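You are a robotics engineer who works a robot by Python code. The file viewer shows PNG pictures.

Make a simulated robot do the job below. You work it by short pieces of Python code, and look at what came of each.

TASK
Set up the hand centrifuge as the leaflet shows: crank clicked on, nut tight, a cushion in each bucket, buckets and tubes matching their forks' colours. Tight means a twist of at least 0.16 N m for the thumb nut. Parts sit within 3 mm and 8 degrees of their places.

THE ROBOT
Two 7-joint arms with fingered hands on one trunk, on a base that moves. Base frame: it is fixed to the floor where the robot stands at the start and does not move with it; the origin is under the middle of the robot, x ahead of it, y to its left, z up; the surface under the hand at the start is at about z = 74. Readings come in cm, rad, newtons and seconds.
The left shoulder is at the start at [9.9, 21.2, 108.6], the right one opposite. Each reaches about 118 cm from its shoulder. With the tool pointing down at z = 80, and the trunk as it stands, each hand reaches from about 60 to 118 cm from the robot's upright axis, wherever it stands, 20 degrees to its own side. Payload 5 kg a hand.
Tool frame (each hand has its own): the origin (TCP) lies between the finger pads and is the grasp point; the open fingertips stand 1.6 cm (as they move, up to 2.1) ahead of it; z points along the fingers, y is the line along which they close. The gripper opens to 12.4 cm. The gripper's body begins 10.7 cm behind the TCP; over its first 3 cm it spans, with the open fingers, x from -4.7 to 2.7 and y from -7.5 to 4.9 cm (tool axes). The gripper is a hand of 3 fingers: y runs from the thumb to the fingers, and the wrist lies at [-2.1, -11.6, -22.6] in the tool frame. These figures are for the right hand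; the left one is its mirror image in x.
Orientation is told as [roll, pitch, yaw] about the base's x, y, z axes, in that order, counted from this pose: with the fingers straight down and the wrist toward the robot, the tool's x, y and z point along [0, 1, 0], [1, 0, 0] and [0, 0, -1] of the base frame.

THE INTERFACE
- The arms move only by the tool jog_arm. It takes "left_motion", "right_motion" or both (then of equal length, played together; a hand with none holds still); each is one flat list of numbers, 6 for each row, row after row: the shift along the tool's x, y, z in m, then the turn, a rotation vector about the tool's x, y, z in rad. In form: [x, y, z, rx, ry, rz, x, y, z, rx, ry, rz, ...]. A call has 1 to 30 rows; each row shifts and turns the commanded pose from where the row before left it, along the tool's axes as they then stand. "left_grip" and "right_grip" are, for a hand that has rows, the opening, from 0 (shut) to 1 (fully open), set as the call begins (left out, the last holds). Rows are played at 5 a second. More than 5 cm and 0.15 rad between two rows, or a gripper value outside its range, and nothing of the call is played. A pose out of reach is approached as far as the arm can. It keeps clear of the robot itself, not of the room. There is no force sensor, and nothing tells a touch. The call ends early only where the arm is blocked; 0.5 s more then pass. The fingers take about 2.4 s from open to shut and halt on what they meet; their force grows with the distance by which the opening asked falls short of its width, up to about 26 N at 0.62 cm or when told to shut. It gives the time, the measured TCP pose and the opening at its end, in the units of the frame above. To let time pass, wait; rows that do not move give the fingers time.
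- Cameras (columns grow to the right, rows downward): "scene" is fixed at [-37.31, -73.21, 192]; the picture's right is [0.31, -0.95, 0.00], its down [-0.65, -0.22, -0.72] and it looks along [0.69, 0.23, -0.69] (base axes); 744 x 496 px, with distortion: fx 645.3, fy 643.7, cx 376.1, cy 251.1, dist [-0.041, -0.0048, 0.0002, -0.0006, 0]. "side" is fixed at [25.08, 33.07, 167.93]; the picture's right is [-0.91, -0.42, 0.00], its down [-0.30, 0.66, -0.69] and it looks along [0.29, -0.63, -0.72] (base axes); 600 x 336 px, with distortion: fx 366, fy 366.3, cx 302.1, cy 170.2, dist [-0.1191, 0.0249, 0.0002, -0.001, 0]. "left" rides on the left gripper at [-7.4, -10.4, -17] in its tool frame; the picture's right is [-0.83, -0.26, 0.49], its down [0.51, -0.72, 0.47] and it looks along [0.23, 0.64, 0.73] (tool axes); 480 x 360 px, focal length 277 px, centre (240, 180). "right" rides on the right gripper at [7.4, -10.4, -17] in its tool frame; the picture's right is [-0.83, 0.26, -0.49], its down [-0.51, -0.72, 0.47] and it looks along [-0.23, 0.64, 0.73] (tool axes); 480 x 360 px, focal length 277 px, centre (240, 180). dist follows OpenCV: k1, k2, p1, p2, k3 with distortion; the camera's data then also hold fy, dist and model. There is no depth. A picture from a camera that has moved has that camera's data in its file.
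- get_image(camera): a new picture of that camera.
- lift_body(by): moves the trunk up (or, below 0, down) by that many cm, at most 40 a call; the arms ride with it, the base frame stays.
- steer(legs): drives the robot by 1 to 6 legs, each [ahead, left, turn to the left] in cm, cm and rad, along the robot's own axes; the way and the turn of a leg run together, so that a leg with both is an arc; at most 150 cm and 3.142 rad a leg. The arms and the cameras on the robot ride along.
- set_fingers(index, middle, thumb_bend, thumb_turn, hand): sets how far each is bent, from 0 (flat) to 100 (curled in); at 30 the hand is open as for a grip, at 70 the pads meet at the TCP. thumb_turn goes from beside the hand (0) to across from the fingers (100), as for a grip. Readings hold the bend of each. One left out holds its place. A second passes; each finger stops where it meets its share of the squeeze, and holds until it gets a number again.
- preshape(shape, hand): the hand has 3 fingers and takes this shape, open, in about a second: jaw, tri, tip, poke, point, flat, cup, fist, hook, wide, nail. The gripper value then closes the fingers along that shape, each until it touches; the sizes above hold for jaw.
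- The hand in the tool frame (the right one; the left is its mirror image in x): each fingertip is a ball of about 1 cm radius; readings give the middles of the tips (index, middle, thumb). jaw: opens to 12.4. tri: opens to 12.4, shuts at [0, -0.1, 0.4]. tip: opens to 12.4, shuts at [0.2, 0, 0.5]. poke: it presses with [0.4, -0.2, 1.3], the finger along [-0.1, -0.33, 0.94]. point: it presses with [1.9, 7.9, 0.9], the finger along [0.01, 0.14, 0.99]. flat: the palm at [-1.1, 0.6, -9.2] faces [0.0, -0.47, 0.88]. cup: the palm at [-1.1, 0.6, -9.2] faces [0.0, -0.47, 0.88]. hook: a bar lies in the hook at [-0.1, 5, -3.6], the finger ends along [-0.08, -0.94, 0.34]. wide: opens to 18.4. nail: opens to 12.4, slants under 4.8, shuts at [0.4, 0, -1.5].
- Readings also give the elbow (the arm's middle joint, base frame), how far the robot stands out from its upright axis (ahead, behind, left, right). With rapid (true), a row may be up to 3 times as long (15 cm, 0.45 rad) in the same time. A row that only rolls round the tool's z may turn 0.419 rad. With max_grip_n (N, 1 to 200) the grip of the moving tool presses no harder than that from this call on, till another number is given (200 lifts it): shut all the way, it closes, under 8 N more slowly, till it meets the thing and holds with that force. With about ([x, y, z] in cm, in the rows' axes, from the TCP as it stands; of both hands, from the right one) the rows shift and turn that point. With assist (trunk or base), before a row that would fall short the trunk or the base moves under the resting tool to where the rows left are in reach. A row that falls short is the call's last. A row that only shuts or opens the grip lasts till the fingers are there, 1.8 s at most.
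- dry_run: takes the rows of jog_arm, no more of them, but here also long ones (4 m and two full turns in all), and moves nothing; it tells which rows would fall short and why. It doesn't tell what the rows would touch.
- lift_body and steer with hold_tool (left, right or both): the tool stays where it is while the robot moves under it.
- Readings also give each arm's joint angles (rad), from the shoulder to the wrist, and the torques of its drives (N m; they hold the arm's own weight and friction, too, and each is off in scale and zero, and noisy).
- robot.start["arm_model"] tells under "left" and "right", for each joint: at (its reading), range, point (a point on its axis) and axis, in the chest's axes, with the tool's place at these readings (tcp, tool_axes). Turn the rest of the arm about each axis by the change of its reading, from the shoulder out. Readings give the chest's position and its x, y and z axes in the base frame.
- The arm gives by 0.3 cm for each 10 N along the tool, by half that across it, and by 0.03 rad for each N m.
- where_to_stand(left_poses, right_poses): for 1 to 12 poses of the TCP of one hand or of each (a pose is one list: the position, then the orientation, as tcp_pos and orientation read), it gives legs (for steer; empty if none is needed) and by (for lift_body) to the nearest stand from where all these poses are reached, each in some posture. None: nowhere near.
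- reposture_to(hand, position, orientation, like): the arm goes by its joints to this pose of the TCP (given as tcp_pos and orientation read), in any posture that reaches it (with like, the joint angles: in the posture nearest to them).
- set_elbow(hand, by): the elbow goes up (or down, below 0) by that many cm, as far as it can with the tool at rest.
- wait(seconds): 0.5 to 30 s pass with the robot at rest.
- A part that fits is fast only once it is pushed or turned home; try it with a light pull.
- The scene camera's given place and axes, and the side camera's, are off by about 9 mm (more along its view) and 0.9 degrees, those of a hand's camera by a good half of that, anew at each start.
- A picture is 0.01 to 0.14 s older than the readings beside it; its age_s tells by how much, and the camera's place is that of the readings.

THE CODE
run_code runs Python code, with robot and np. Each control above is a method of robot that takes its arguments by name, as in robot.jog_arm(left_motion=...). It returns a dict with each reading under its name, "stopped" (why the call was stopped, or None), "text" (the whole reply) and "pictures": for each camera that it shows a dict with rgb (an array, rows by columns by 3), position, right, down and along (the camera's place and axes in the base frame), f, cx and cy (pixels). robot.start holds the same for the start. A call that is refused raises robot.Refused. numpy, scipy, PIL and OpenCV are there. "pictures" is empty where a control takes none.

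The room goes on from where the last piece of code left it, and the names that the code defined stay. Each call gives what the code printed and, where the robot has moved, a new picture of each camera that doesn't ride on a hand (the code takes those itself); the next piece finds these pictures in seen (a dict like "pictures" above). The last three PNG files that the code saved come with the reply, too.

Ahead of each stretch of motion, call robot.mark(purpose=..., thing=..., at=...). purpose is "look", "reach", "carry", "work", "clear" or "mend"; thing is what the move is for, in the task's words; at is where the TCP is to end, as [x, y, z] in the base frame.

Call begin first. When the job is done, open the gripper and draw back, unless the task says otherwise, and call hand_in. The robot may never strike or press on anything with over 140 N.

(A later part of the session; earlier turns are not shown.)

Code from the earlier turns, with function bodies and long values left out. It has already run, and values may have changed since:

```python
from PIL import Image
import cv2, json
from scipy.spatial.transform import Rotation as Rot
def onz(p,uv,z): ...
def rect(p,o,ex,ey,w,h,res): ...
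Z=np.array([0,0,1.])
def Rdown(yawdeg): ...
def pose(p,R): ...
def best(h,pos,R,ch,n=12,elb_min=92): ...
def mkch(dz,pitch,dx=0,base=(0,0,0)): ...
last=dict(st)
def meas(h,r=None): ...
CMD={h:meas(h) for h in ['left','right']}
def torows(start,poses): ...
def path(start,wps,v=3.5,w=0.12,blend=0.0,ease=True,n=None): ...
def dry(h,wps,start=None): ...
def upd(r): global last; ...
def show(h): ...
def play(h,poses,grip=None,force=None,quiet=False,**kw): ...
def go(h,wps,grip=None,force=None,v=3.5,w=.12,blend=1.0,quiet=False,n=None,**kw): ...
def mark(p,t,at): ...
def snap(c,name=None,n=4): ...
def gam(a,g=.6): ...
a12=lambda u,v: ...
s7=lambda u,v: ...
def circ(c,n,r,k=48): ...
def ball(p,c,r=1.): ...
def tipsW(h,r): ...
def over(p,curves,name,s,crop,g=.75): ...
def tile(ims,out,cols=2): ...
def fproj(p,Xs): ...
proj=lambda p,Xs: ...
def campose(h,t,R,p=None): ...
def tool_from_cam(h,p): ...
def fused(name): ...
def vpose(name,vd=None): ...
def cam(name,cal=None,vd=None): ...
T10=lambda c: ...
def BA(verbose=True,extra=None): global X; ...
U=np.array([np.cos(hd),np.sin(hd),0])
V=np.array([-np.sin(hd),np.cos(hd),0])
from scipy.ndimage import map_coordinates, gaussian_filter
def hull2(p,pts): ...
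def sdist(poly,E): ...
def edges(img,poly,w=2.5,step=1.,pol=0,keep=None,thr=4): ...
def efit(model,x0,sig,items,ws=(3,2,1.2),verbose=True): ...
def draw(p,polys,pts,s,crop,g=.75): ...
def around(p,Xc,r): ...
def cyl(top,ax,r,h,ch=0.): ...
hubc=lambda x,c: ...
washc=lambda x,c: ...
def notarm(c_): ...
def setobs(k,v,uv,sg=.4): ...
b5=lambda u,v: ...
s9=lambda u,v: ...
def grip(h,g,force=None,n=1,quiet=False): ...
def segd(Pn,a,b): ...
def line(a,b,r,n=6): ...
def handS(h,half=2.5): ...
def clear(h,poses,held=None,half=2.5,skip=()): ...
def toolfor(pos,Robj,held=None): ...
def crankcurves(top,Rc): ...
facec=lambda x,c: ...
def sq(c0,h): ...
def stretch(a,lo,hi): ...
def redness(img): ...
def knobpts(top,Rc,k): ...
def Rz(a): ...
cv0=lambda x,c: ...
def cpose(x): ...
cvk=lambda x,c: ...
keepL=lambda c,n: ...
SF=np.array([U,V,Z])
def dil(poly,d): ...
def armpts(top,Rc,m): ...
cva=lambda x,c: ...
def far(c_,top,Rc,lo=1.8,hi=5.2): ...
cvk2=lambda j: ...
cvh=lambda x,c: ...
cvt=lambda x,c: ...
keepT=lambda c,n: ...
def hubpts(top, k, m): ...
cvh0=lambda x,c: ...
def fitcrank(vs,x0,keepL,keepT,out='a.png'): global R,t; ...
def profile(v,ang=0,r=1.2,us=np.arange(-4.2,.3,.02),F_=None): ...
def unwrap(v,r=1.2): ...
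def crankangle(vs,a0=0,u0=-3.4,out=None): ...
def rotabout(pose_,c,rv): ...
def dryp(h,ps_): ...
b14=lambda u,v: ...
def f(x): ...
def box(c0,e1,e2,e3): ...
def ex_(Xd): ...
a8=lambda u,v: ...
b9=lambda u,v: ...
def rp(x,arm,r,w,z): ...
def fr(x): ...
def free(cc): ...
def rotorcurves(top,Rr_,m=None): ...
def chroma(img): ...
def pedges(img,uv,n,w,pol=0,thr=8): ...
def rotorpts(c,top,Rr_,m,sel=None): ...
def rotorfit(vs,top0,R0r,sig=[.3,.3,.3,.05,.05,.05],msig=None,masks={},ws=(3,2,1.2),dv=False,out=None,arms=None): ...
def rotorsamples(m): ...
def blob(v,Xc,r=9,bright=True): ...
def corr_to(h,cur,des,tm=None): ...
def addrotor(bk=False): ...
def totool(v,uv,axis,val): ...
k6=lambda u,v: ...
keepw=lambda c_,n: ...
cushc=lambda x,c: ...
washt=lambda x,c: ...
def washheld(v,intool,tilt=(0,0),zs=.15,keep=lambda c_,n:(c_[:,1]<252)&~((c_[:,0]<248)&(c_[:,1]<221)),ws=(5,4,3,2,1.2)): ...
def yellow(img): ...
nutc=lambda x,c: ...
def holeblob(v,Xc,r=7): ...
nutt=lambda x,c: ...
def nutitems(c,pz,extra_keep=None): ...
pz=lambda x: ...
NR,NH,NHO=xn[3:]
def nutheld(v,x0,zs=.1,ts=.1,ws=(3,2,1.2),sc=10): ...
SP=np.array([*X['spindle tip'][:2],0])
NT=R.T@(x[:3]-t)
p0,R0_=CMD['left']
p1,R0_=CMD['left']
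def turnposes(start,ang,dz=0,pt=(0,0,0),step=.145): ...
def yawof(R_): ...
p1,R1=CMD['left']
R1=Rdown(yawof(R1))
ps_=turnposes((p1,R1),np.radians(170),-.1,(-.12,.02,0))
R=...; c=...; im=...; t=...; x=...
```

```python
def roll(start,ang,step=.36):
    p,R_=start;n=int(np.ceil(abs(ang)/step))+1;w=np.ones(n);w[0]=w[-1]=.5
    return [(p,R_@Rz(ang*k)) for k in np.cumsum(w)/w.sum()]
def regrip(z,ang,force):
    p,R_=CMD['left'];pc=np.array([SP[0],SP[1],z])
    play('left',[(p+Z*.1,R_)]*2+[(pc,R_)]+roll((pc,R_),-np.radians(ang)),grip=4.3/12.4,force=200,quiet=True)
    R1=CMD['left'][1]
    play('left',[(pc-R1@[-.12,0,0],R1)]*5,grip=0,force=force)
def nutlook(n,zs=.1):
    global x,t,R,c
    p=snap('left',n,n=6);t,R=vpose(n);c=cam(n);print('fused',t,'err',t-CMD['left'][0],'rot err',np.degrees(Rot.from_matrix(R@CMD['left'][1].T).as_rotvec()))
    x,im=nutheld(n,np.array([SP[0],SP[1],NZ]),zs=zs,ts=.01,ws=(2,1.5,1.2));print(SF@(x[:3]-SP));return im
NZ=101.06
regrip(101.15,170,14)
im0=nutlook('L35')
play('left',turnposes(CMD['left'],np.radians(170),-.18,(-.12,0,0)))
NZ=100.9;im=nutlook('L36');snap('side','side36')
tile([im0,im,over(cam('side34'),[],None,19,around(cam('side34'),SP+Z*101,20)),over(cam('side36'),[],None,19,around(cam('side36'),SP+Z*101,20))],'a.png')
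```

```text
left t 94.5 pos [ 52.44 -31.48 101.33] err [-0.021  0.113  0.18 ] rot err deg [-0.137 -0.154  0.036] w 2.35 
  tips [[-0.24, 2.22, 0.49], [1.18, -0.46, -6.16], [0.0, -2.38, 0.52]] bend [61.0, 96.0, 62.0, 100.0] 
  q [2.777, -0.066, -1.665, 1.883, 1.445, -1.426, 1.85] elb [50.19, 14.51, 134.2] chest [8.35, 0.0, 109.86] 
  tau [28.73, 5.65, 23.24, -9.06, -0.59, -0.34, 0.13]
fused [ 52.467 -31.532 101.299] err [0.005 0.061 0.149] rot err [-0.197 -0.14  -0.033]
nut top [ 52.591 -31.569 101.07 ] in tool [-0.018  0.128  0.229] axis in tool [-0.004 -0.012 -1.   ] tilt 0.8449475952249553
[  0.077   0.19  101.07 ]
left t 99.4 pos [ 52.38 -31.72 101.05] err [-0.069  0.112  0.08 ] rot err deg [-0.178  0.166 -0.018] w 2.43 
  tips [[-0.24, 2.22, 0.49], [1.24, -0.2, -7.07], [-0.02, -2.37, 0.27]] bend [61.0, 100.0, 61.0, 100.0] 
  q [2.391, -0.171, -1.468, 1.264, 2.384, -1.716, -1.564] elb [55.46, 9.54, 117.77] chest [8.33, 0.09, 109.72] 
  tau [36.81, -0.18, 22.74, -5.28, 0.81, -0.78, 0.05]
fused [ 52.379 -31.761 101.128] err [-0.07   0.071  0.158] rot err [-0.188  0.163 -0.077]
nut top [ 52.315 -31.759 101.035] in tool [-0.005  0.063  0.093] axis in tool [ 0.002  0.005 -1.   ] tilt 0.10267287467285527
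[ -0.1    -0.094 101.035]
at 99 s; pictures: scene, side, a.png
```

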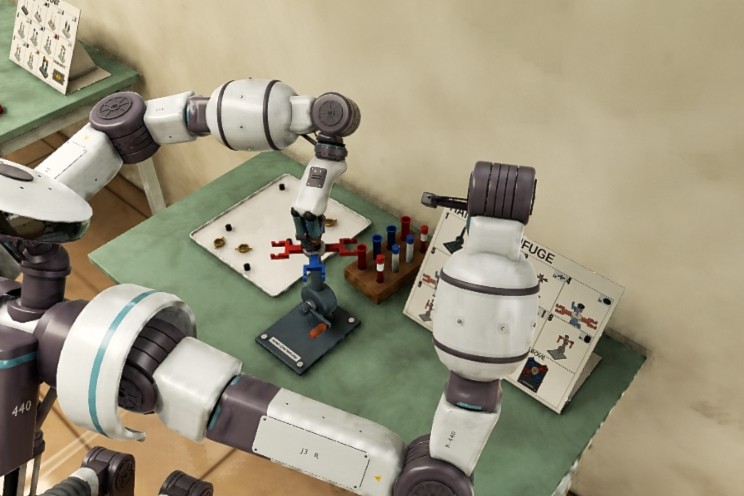

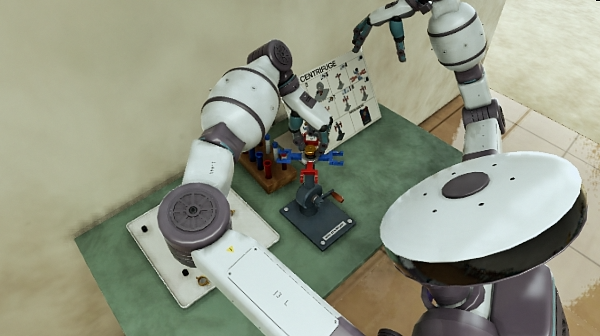

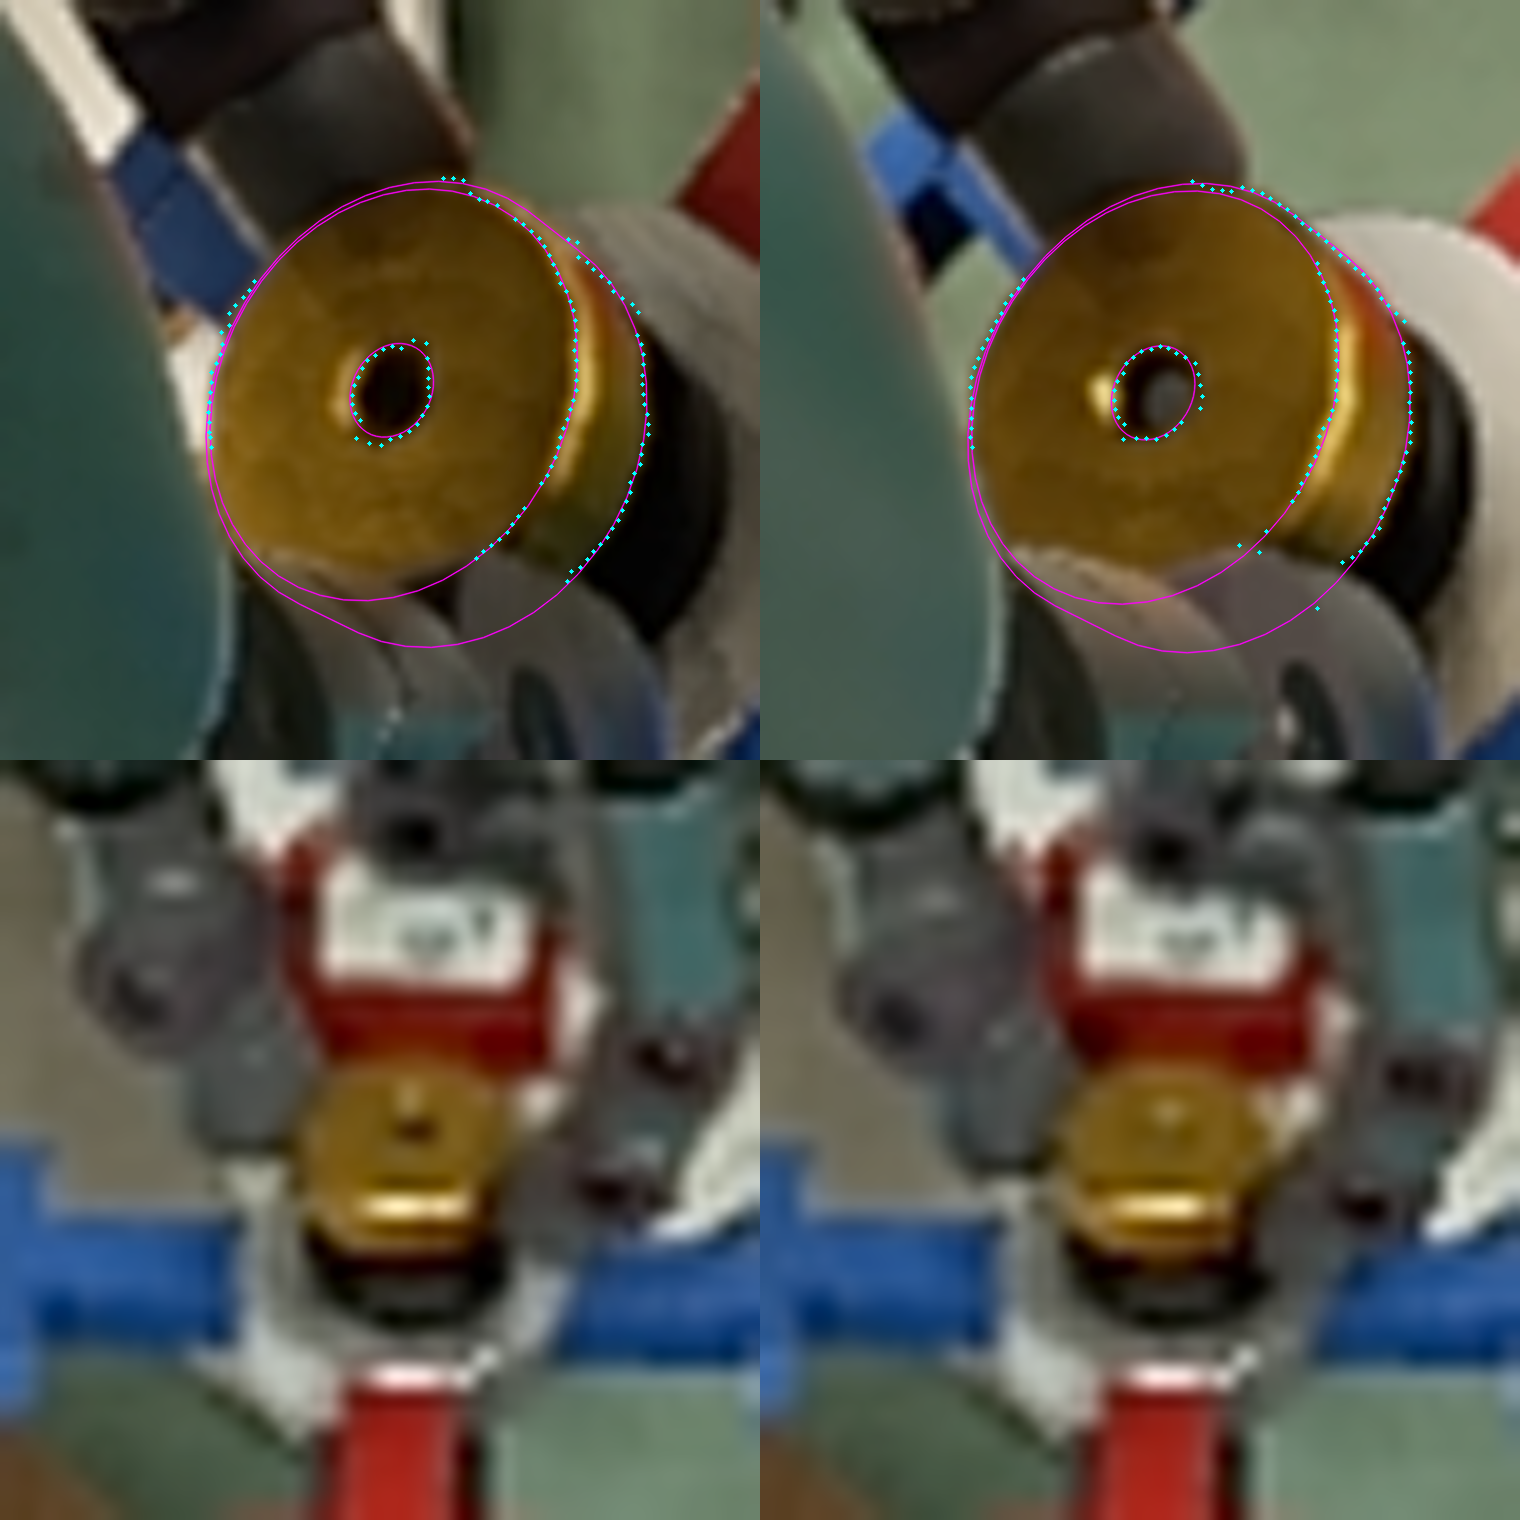

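```python
def stack(v,z0,draw_=False):
    c=cam(v)
    pz=lambda x:(np.array([x[0],x[1],x[2]]),Z,NR,NH,NHO);its=nutitems(c,pz)
    hubsil=lambda x,c:proj(c,circ([x[0],x[1],98.75],Z,2.42))[::(1 if True else -1)]
    def ori(q): return q if np.sum(q[:-1,0]*q[1:,1]-q[1:,0]*q[:-1,1])>0 else q[::-1]
    its.append(dict(cam=c,curve=lambda x,c:hull2(c,cyl([x[0]+x[3],x[1]+x[4],99.43],Z,1.48,.68,.05)),pol=1,keep=lambda c_,n:(n[:,0]>.72)&(n[:,1]>-.45)))
    its.append(dict(cam=c,curve=lambda x,c:ori(proj(c,circ([x[0]+x[5],x[1]+x[6],98.75],Z,2.44))),pol=0,keep=lambda c_,n:(n[:,1]<.3)&(n[:,0]>-.15)))
    x,Es=efit(None,[*SP[:2],z0,0,0,0,0],[.3,.3,.5,.05,.05,.01,.01],its,ws=(3,2,1.2),verbose=False)
    print(v,'nut top',x[2].round(3),x[3:],[len(E) for E in Es])
    return x,draw(c,[it['curve'](x,c) for it in its],Es,7,around(c,x[:3]-Z,48),g=.7)
ims=[stack(v,101.1)[1] for v in ['L32','L33','L34','L35','L36']]
ims.append(np.vstack([over(cam(v),[],None,21,around(cam(v),onz(cam(v),holeblob(v,np.array([*SP[:2],101.05])),101.05),8),g=.5) for v in ['L34','L36']]))
tile(ims,'a.png',3)
```

```text
L32 nut top 101.677 [-0.038 -0.047 -0.001  0.004] [68, 30, 27, 25, 49]
L33 nut top 101.416 [-0.033 -0.066 -0.004 -0.029] [70, 30, 28, 25, 54]
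L34 nut top 101.081 [0.087 0.065 0.202 0.047] [69, 26, 28, 26, 54]
L35 nut top 101.397 [-0.034 -0.054 -0.004 -0.024] [65, 39, 27, 25, 55]
L36 nut top 101.17 [0.015 0.025 0.13  0.011] [72, 27, 27, 26, 54]
at 99 s; pictures: none, as the robot has not moved
```

```python
tile(ims[1:5],'a.png',2);Image.fromarray(cv2.resize(ims[5],None,fx=2,fy=2)).save('b.png')
```

```text
at 99 s; pictures: a.png, b.png
```

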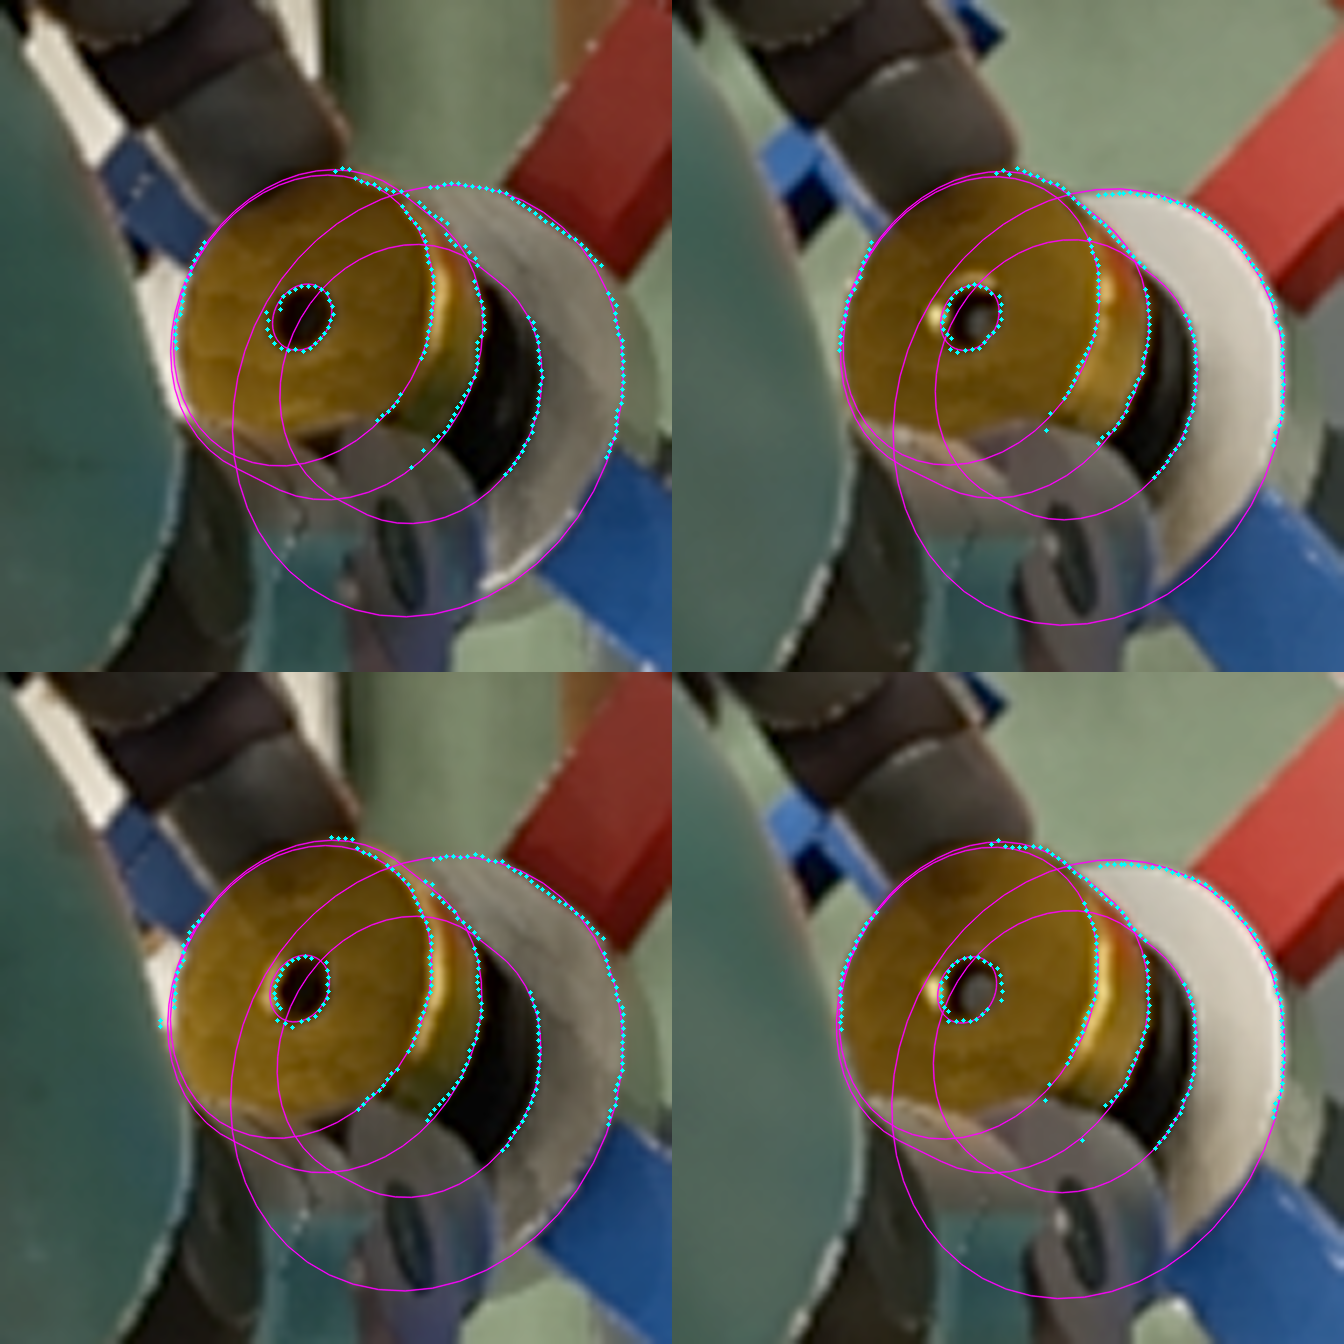

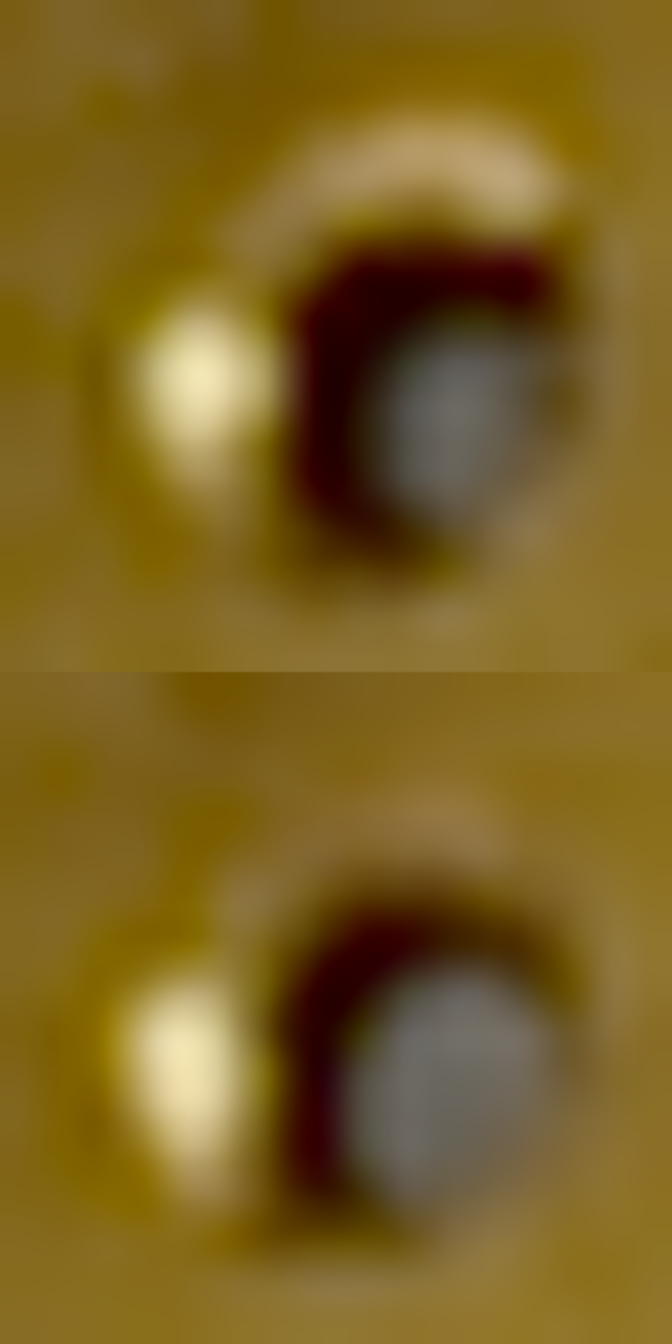

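```python
STK=[]
def stroke(z,force=12,y0=-5,y1=-190,n=None,step=.26):
    p,R_=CMD['left'];pc=np.array([SP[0],SP[1],z]);back=(y0-yawof(R_))%360
    r=play('left',[(pc,R_)]*3+roll((pc,R_),-np.radians(back),.4),grip=4.2/12.4,force=200,quiet=True)
    if r.get('stopped'): return None
    r=play('left',[CMD['left']]*4,grip=0,force=force,quiet=True);w0=last['left_gripper_width'];tp0=last['left_fingertips']
    r=play('left',roll(CMD['left'],np.radians(y0-y1),step),quiet=True)
    if r.get('stopped'): return None
    n='N%d'%len(STK);snap('left',n,n=4);t,R=vpose(n)
    tp=last['left_fingertips']
    print(n,'t',last['clock'],'w',w0,last['left_gripper_width'],'err',t-CMD['left'][0],'rot',np.degrees(Rot.from_matrix(R@CMD['left'][1].T).as_rotvec()).round(2),'tau',last['left_joint torques'][4:],'tips x',tp[0][0],tp[2][0])
    STK.append(n);return n
def crops(ns,s=6): return [over(cam(n),[],None,s,(205,195,290,285),g=.7) for n in ns]
ps_=roll(CMD['left'],-np.radians(173),.4);ps_+=roll(ps_[-1],np.radians(185),.26)
if dryp('left',ps_):
    z=101.12
    for k in range(4):
        if stroke(z) is None: break
        z-=.05
    tile(crops(['L34','L36']+STK),'a.png',3)
```

```text
N0 t 108.2 w 2.37 2.32 err [0.014 0.104 0.111] rot [-0.39  0.24 -0.19] tau [0.9, 0.19, 0.03] tips x -0.17 -0.09
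N1 t 117.9 w 2.58 2.62 err [-0.023  0.072  0.065] rot [-0.41  0.48 -0.35] tau [1.42, -0.47, 0.3] tips x -0.2 0.0
N2 t 127.6 w 2.77 2.66 err [-0.1    0.069  0.215] rot [-0.55  0.3  -0.44] tau [0.95, -0.68, 0.07] tips x -0.27 -0.11
N3 t 137.1 w 2.76 2.79 err [-0.045 -0.01   0.096] rot [-0.22  0.04 -0.14] tau [1.34, -0.51, 0.13] tips x -0.18 -0.03
at 137 s; pictures: scene, side, a.png
```

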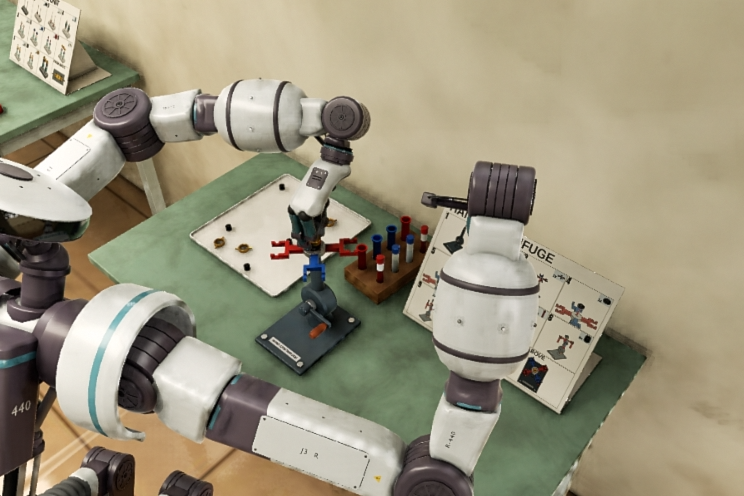

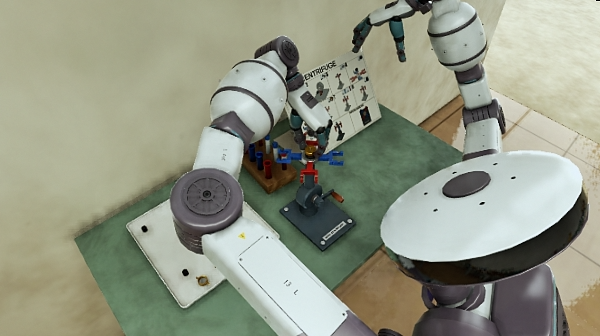

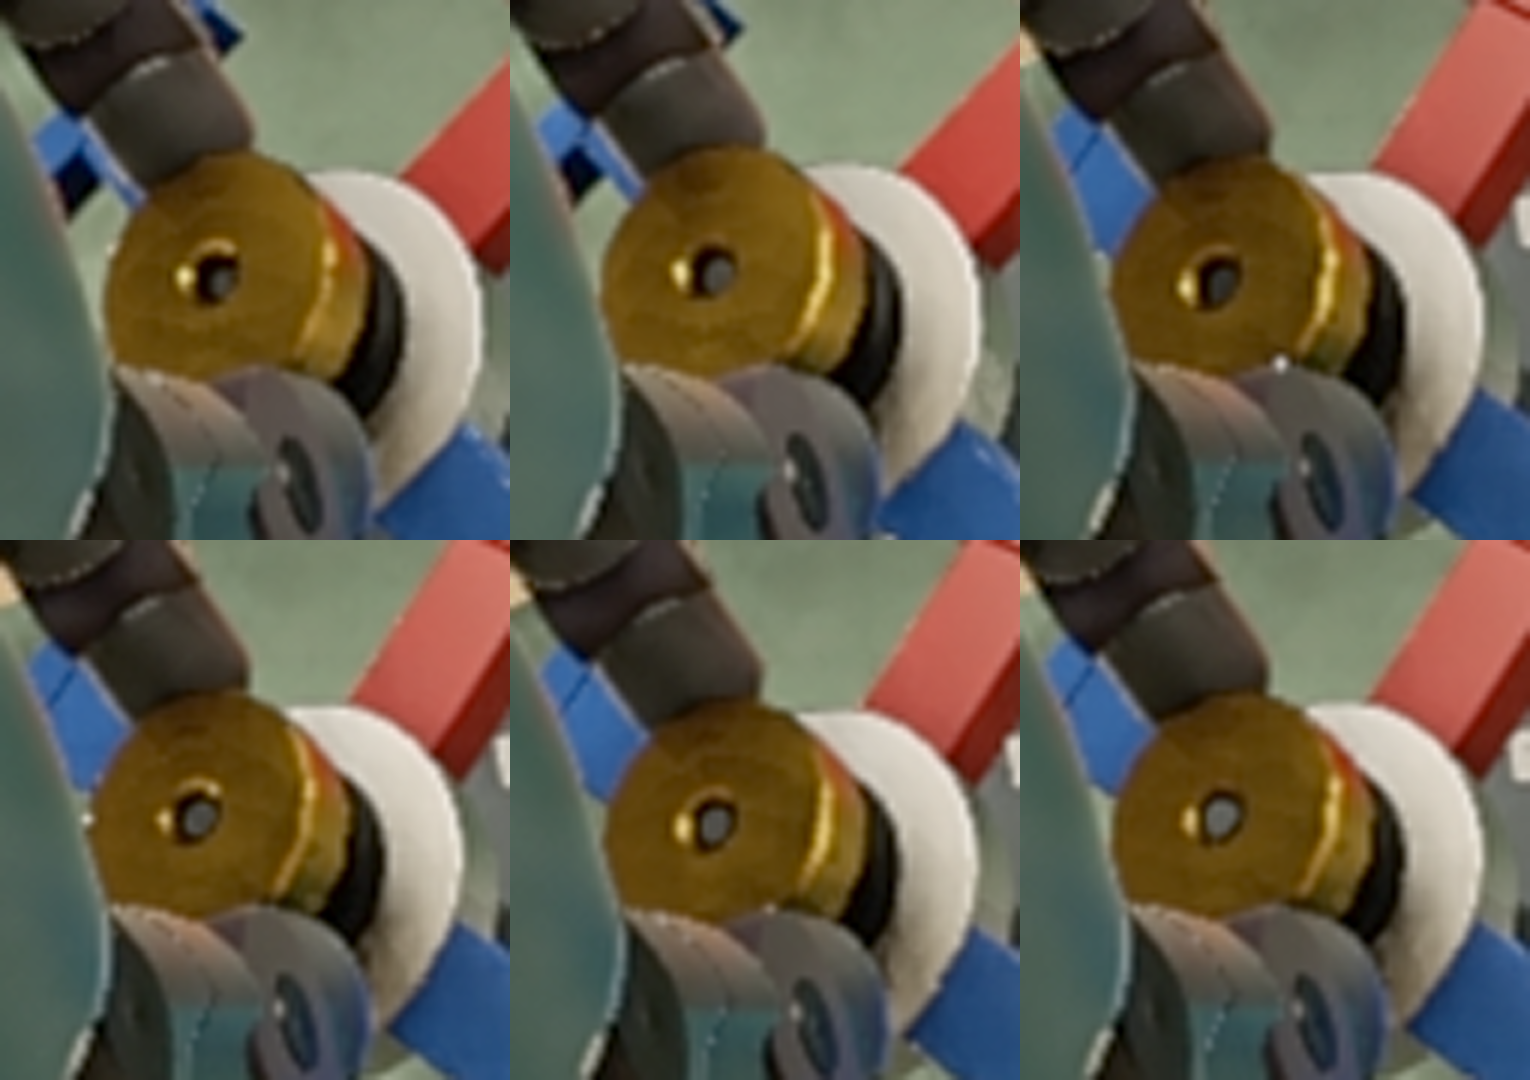

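```python
for k in range(4):
    if stroke(z) is None: break
    z-=.05
snap('side','sideN7')
tile(crops(STK[-5:])+[over(cam('sideN7'),[],None,17,around(cam('sideN7'),SP+Z*100,15))],'a.png',3);print(z)
```

```text
N4 t 147.2 w 2.67 2.68 err [-0.017  0.022  0.064] rot [-0.3   0.17  0.2 ] tau [0.89, -0.79, 0.02] tips x -0.21 -0.05
N5 t 156.7 w 2.72 2.86 err [-0.014 -0.033  0.13 ] rot [-0.26  0.29 -0.1 ] tau [0.91, -0.67, 0.1] tips x -0.24 -0.1
N6 t 166.2 w 2.46 2.24 err [-0.02   0.249  0.181] rot [-0.44  0.26  0.22] tau [0.84, 1.29, -0.29] tips x -0.22 -0.76
N7 t 176.2 w 2.74 2.82 err [ 0.025 -0.074  0.072] rot [-0.39  0.2   0.36] tau [0.94, -0.9, -0.13] tips x -0.19 0.06
100.72000000000003
at 176 s; pictures: scene, side, a.png
```

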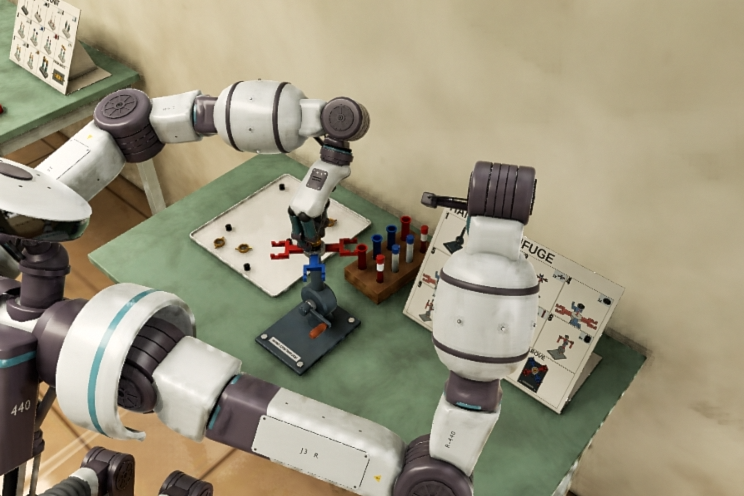

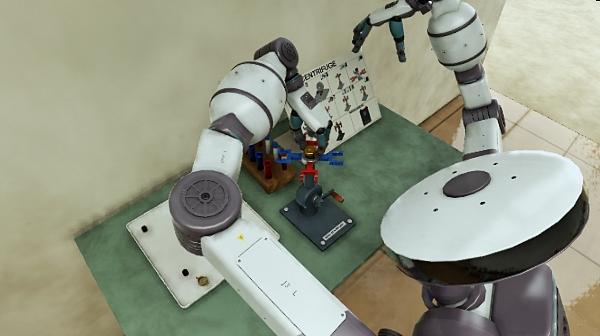

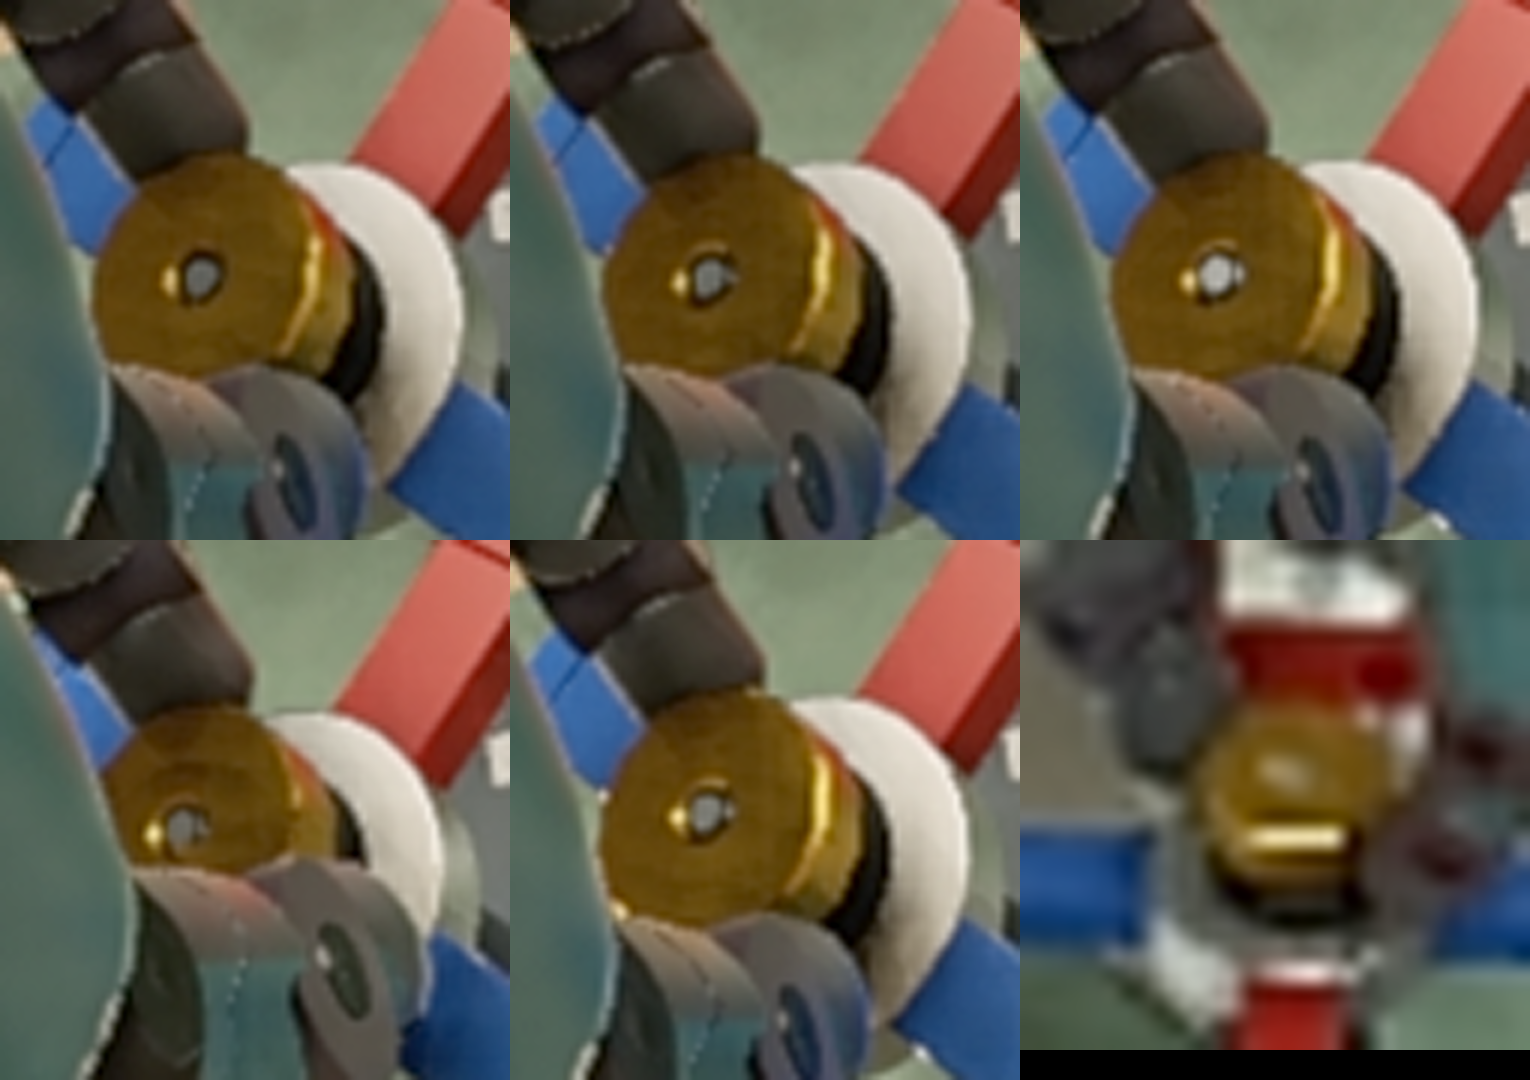

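```python
def ori(q): return q if np.sum(q[:-1,0]*q[1:,1]-q[1:,0]*q[:-1,1])>0 else q[::-1]
def stack2(v,z0=101):
    c=cam(v);uv0=holeblob(v,np.array([*SP[:2],z0]),8)
    # hub, washer and nut outlines fitted one by one, at known heights
    xh,Eh=efit(None,[*SP[:2]],[.5,.5],[dict(cam=c,curve=lambda x,c:ori(proj(c,circ([x[0],x[1],98.85],Z,2.47))),pol=0,keep=lambda c_,n:(n[:,1]<.35)&(n[:,0]>-.05))],ws=(4,2,1.2),verbose=False)
    xw,Ew=efit(None,[*xh],[.1,.1],[dict(cam=c,curve=lambda x,c:hull2(c,cyl([x[0],x[1],99.53],Z,1.48,.68,.05)),pol=1,keep=lambda c_,n:(n[:,0]>.72)&(n[:,1]>-.45))],ws=(3,2,1.2),verbose=False)
    pz=lambda x:(x[:3],Z,NR,NH,NHO);its=nutitems(c,pz)[:2]
    xn,En=efit(None,[*xh,z0],[.3,.3,.001],its,ws=(4,3,2,1.2),verbose=False)
    d=c['position']-xn;d[:2]/=d[2];dz=(xn[:2]-xh)@d[:2]/(d[:2]@d[:2]);zt=z0-dz*-1
    # stud face: grey blob
    a=c['rgb'].astype(float);g=a[...,2]/(a.sum(2)+10)*(a.sum(2)>120)*np.clip(a[...,2],0,70);uv=proj(c,xn)[0];yy,xx=np.mgrid[:360,:480]
    m=((xx-uv[0])**2+(yy-uv[1])**2<36);w=np.clip(g-.4*g[m].max(),0,None)*m;sv=np.array([(w*xx).sum(),(w*yy).sum()])/w.sum()
    up=proj(c,xn+Z)[0]-uv
    print(v,'nut top %.3f'%(z0-dz),'stud over nut %.3f'%((sv-uv)@up/(up@up)),'washer off',(xw-xh).round(2),'hub',(xh-SP[:2]).round(2))
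    return draw(c,[it['curve'](xn,c) for it in its],En+Eh+Ew+[sv[None]],6,(205,195,290,285),g=.7)
ims=[stack2(v) for v in ['L33','L35','L34','L36']+STK]
tile(ims[2:4]+ims[-4:],'a.png',3)
```

```text
L33 nut top 101.464 stud over nut -0.535 washer off [-0.02 -0.08] hub [-0.14  0.13]
L35 nut top 101.428 stud over nut 0.383 washer off [-0.03 -0.07] hub [-0.12  0.06]
L34 nut top 101.383 stud over nut 0.387 washer off [-0.1   0.06] hub [ 0.15 -0.11]
L36 nut top 101.350 stud over nut 0.218 washer off [-0.1   0.05] hub [0.12 0.  ]
N0 nut top 101.333 stud over nut 0.343 washer off [-0.08  0.06] hub [ 0.2  -0.05]
N1 nut top 101.302 stud over nut -0.009 washer off [-0.09  0.06] hub [ 0.14 -0.03]
N2 nut top 101.260 stud over nut 0.015 washer off [-0.1   0.06] hub [ 0.11 -0.04]
N3 nut top 101.209 stud over nut -0.049 washer off [-0.13  0.07] hub [ 0.15 -0.09]
N4 nut top 101.151 stud over nut -0.051 washer off [-0.08  0.05] hub [ 0.2  -0.06]
N5 nut top 101.110 stud over nut -0.063 washer off [-0.08  0.06] hub [ 0.14 -0.13]
N6 nut top 101.063 stud over nut 0.059 washer off [-0.14  0.07] hub [ 0.15 -0.09]
N7 nut top 101.091 stud over nut -0.049 washer off [-0.08  0.06] hub [ 0.23 -0.12]
at 176 s; pictures: a.png
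```

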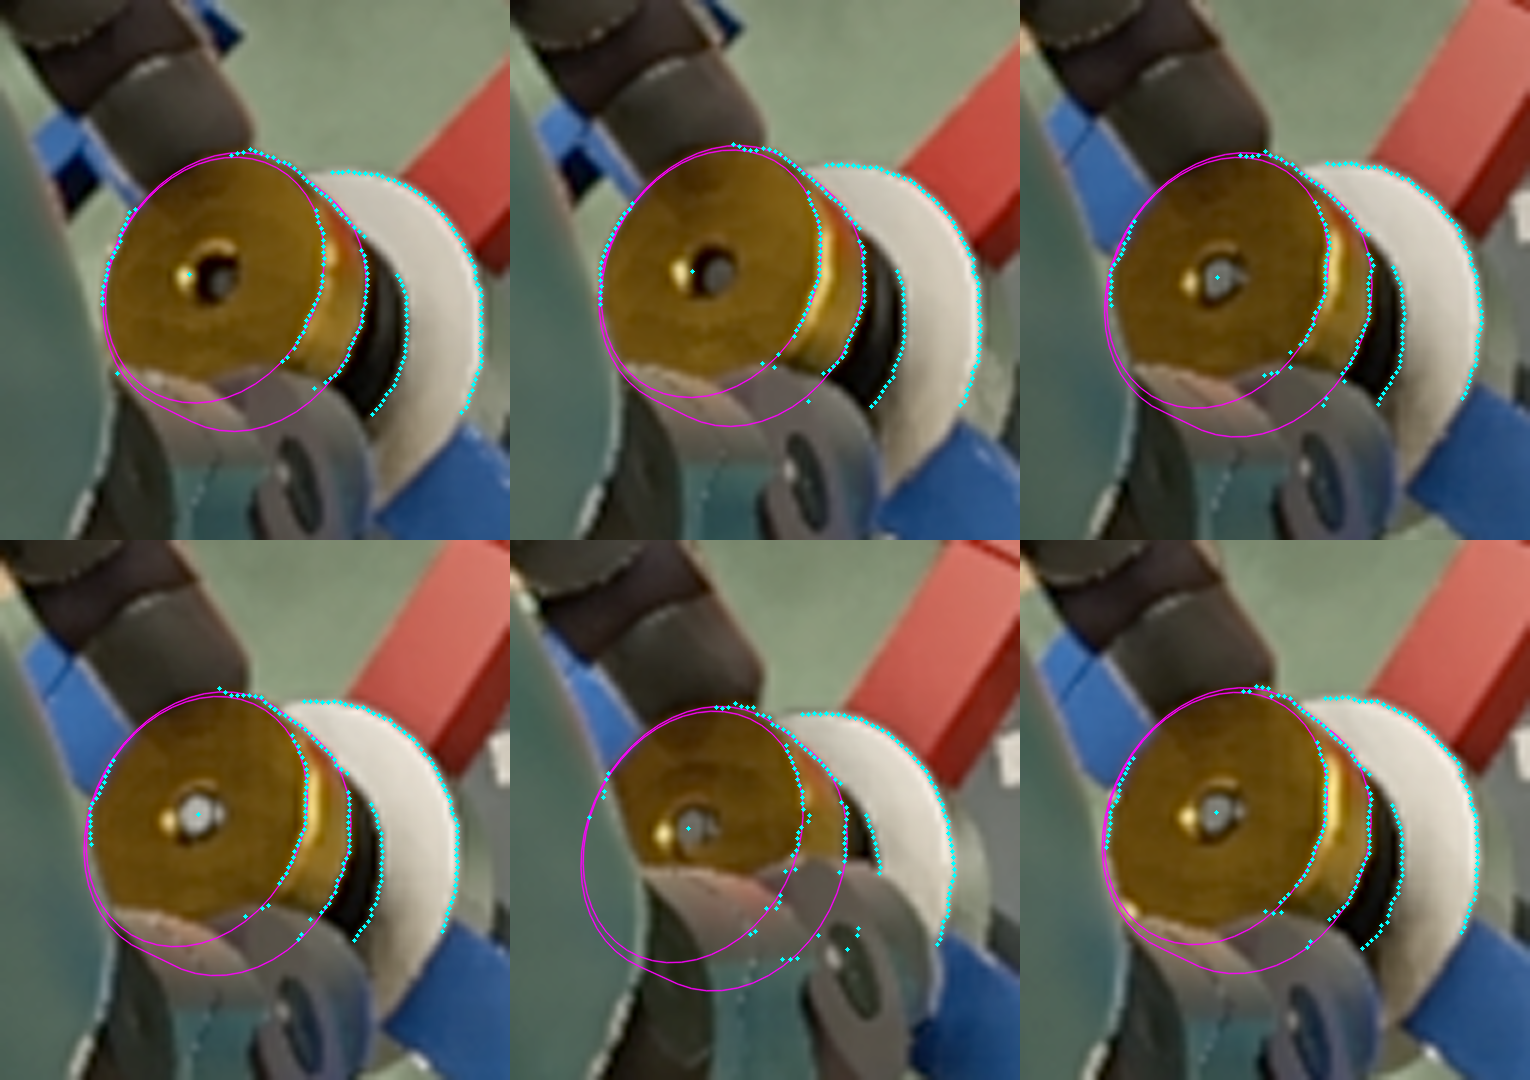

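```python
def nutface(v,z0=101,res=.012,hp=True):
    c=cam(v);pz=lambda x:(x[:3],Z,NR,NH,NHO);its=nutitems(c,pz)[:2]
    xn,_=efit(None,[*SP[:2],z0],[.3,.3,.001],its,ws=(4,3,2,1.2),verbose=False)
    a=rect(c,xn+np.array([2.2,2.2,0]),[0,-1,0],[-1,0,0],4.4,4.4,res)
    if not hp: return a
    g=a.astype(float)[...,:2].mean(2);g=g/gaussian_filter(g,25);g=np.clip((g-1)*1100+128,0,255).astype(np.uint8)
    g=np.dstack([g]*3);cv2.putText(g,v,(5,20),0,.7,(255,255,0),2);return g
tile([nutface(v) for v in ['L33','L34','L35','L36']+STK],'a.png',4)
```

```text
at 176 s; pictures: a.png
```

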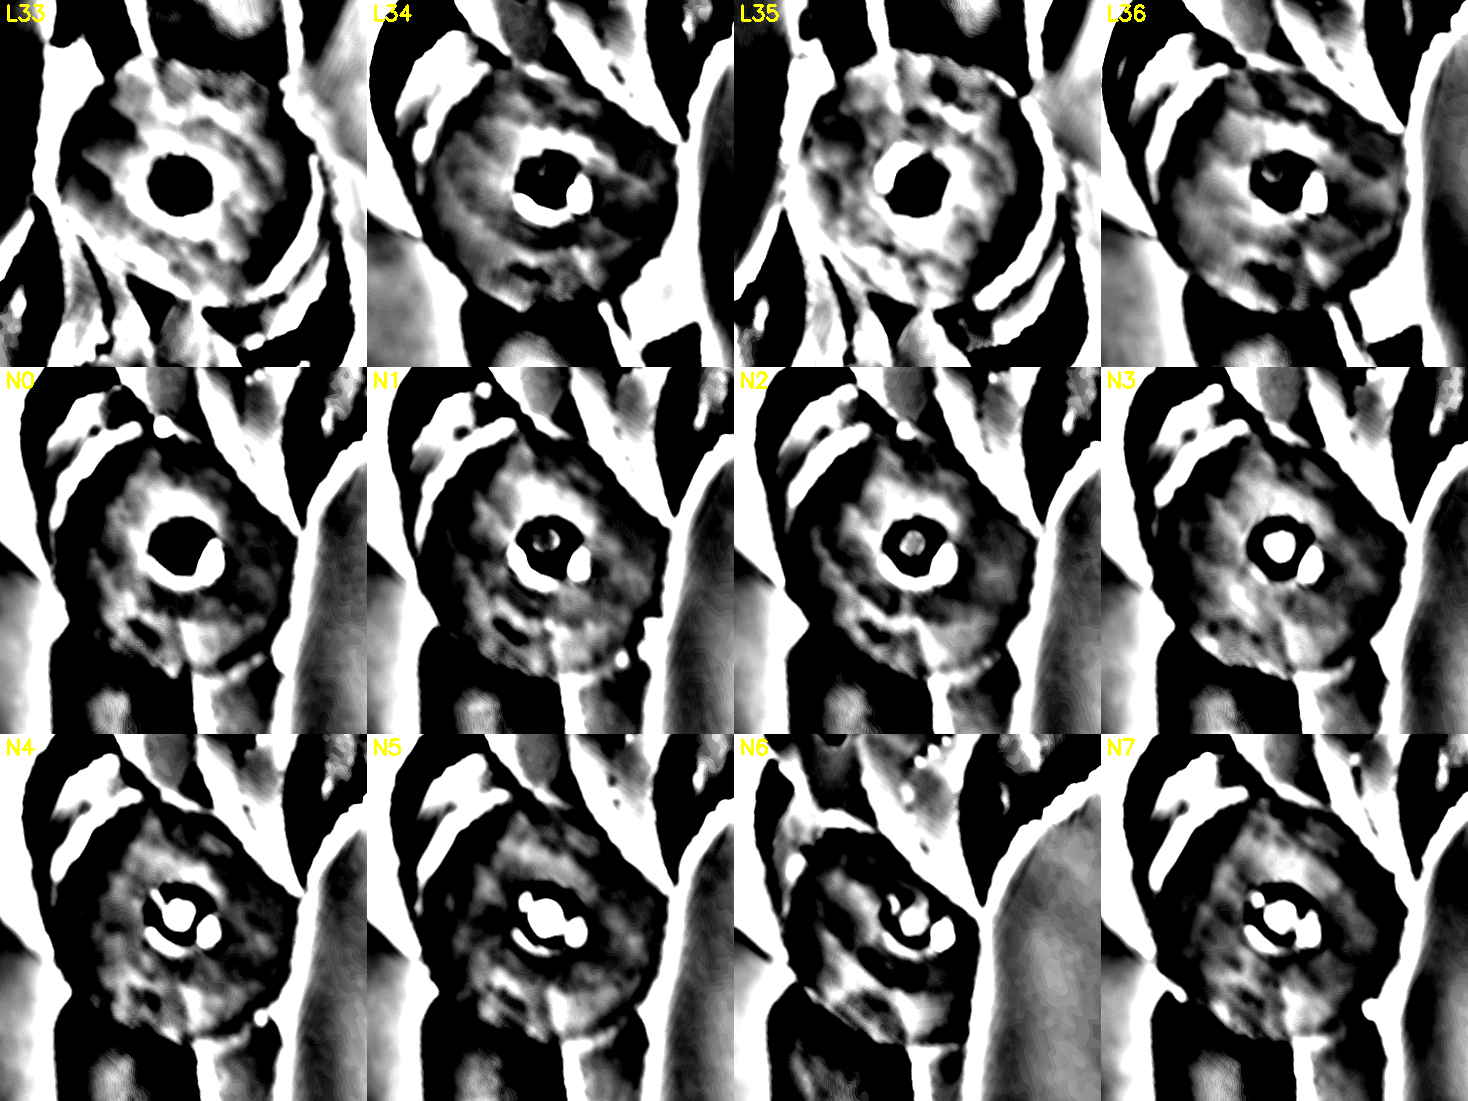

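```python
def state(n):
    snap('left',n,n=4);t,R=vpose(n);tp=last['left_fingertips']
    print(n,'t',last['clock'],'yaw %.1f'%yawof(CMD['left'][1]),'w',last['left_gripper_width'],'err',t-CMD['left'][0],'rot',np.degrees(Rot.from_matrix(R@CMD['left'][1].T).as_rotvec()).round(2),'tau',last['left_joint torques'],'tips',tp[0],tp[2],last['left_bend'])
    return n
p,R_=CMD['left'];pc=np.array([SP[0],SP[1],100.85]);back=(-20-yawof(R_))%360
play('left',[(pc,R_)]*3+roll((pc,R_),-np.radians(back),.4),grip=4.2/12.4,force=200,quiet=True)
play('left',[CMD['left']]*5,grip=0,force=14,quiet=True);ns=[state('T0')]
play('left',roll(CMD['left'],np.radians(20),.12),quiet=True);ns.append(state('T1'))
play('left',roll(CMD['left'],np.radians(20),.12),quiet=True);ns.append(state('T2'))
tile([over(cam(n),[],None,5,(190,180,300,310),g=.7) for n in ns],'a.png',3)
for n in ns: stack2(n)
```

```text
T0 t 182.5 yaw -20.0 w 2.53 err [-0.05   0.027  0.133] rot [-0.22 -0.18  0.12] tau [28.11, 7.63, 20.04, -10.79, -0.92, -0.37, 0.0] tips [-0.22, 2.2, 0.54] [0.02, -2.45, 0.3] [61.0, 100.0, 61.0, 100.0]
T1 t 183.8 yaw -40.0 w 2.49 err [0.064 0.109 0.056] rot [ 0.01 -0.39  0.29] tau [31.61, 1.74, 23.19, -7.64, -0.63, 0.36, 0.2] tips [-0.22, 2.2, 0.54] [-0.37, -2.38, 0.38] [61.0, 100.0, 62.0, 100.0]
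T2 t 185.2 yaw -60.0 w 2.69 err [-0.353 -0.165  0.021] rot [-0.26  0.09  0.34] tau [30.72, 5.18, 23.28, -10.46, -1.58, -1.03, -0.27] tips [-0.14, 2.08, 0.48] [-0.41, -2.29, 0.34] [62.0, 100.0, 61.0, 100.0]
T0 nut top 101.101 stud over nut -0.042 washer off [-0.04 -0.1 ] hub [-0.21  0.16]
T1 nut top 101.024 stud over nut -0.033 washer off [-0.14 -0.04] hub [-0.08  0.15]
T2 nut top 101.063 stud over nut -0.066 washer off [-0.11 -0.04] hub [-0.14  0.14]
at 185 s; pictures: scene, side, a.png
```

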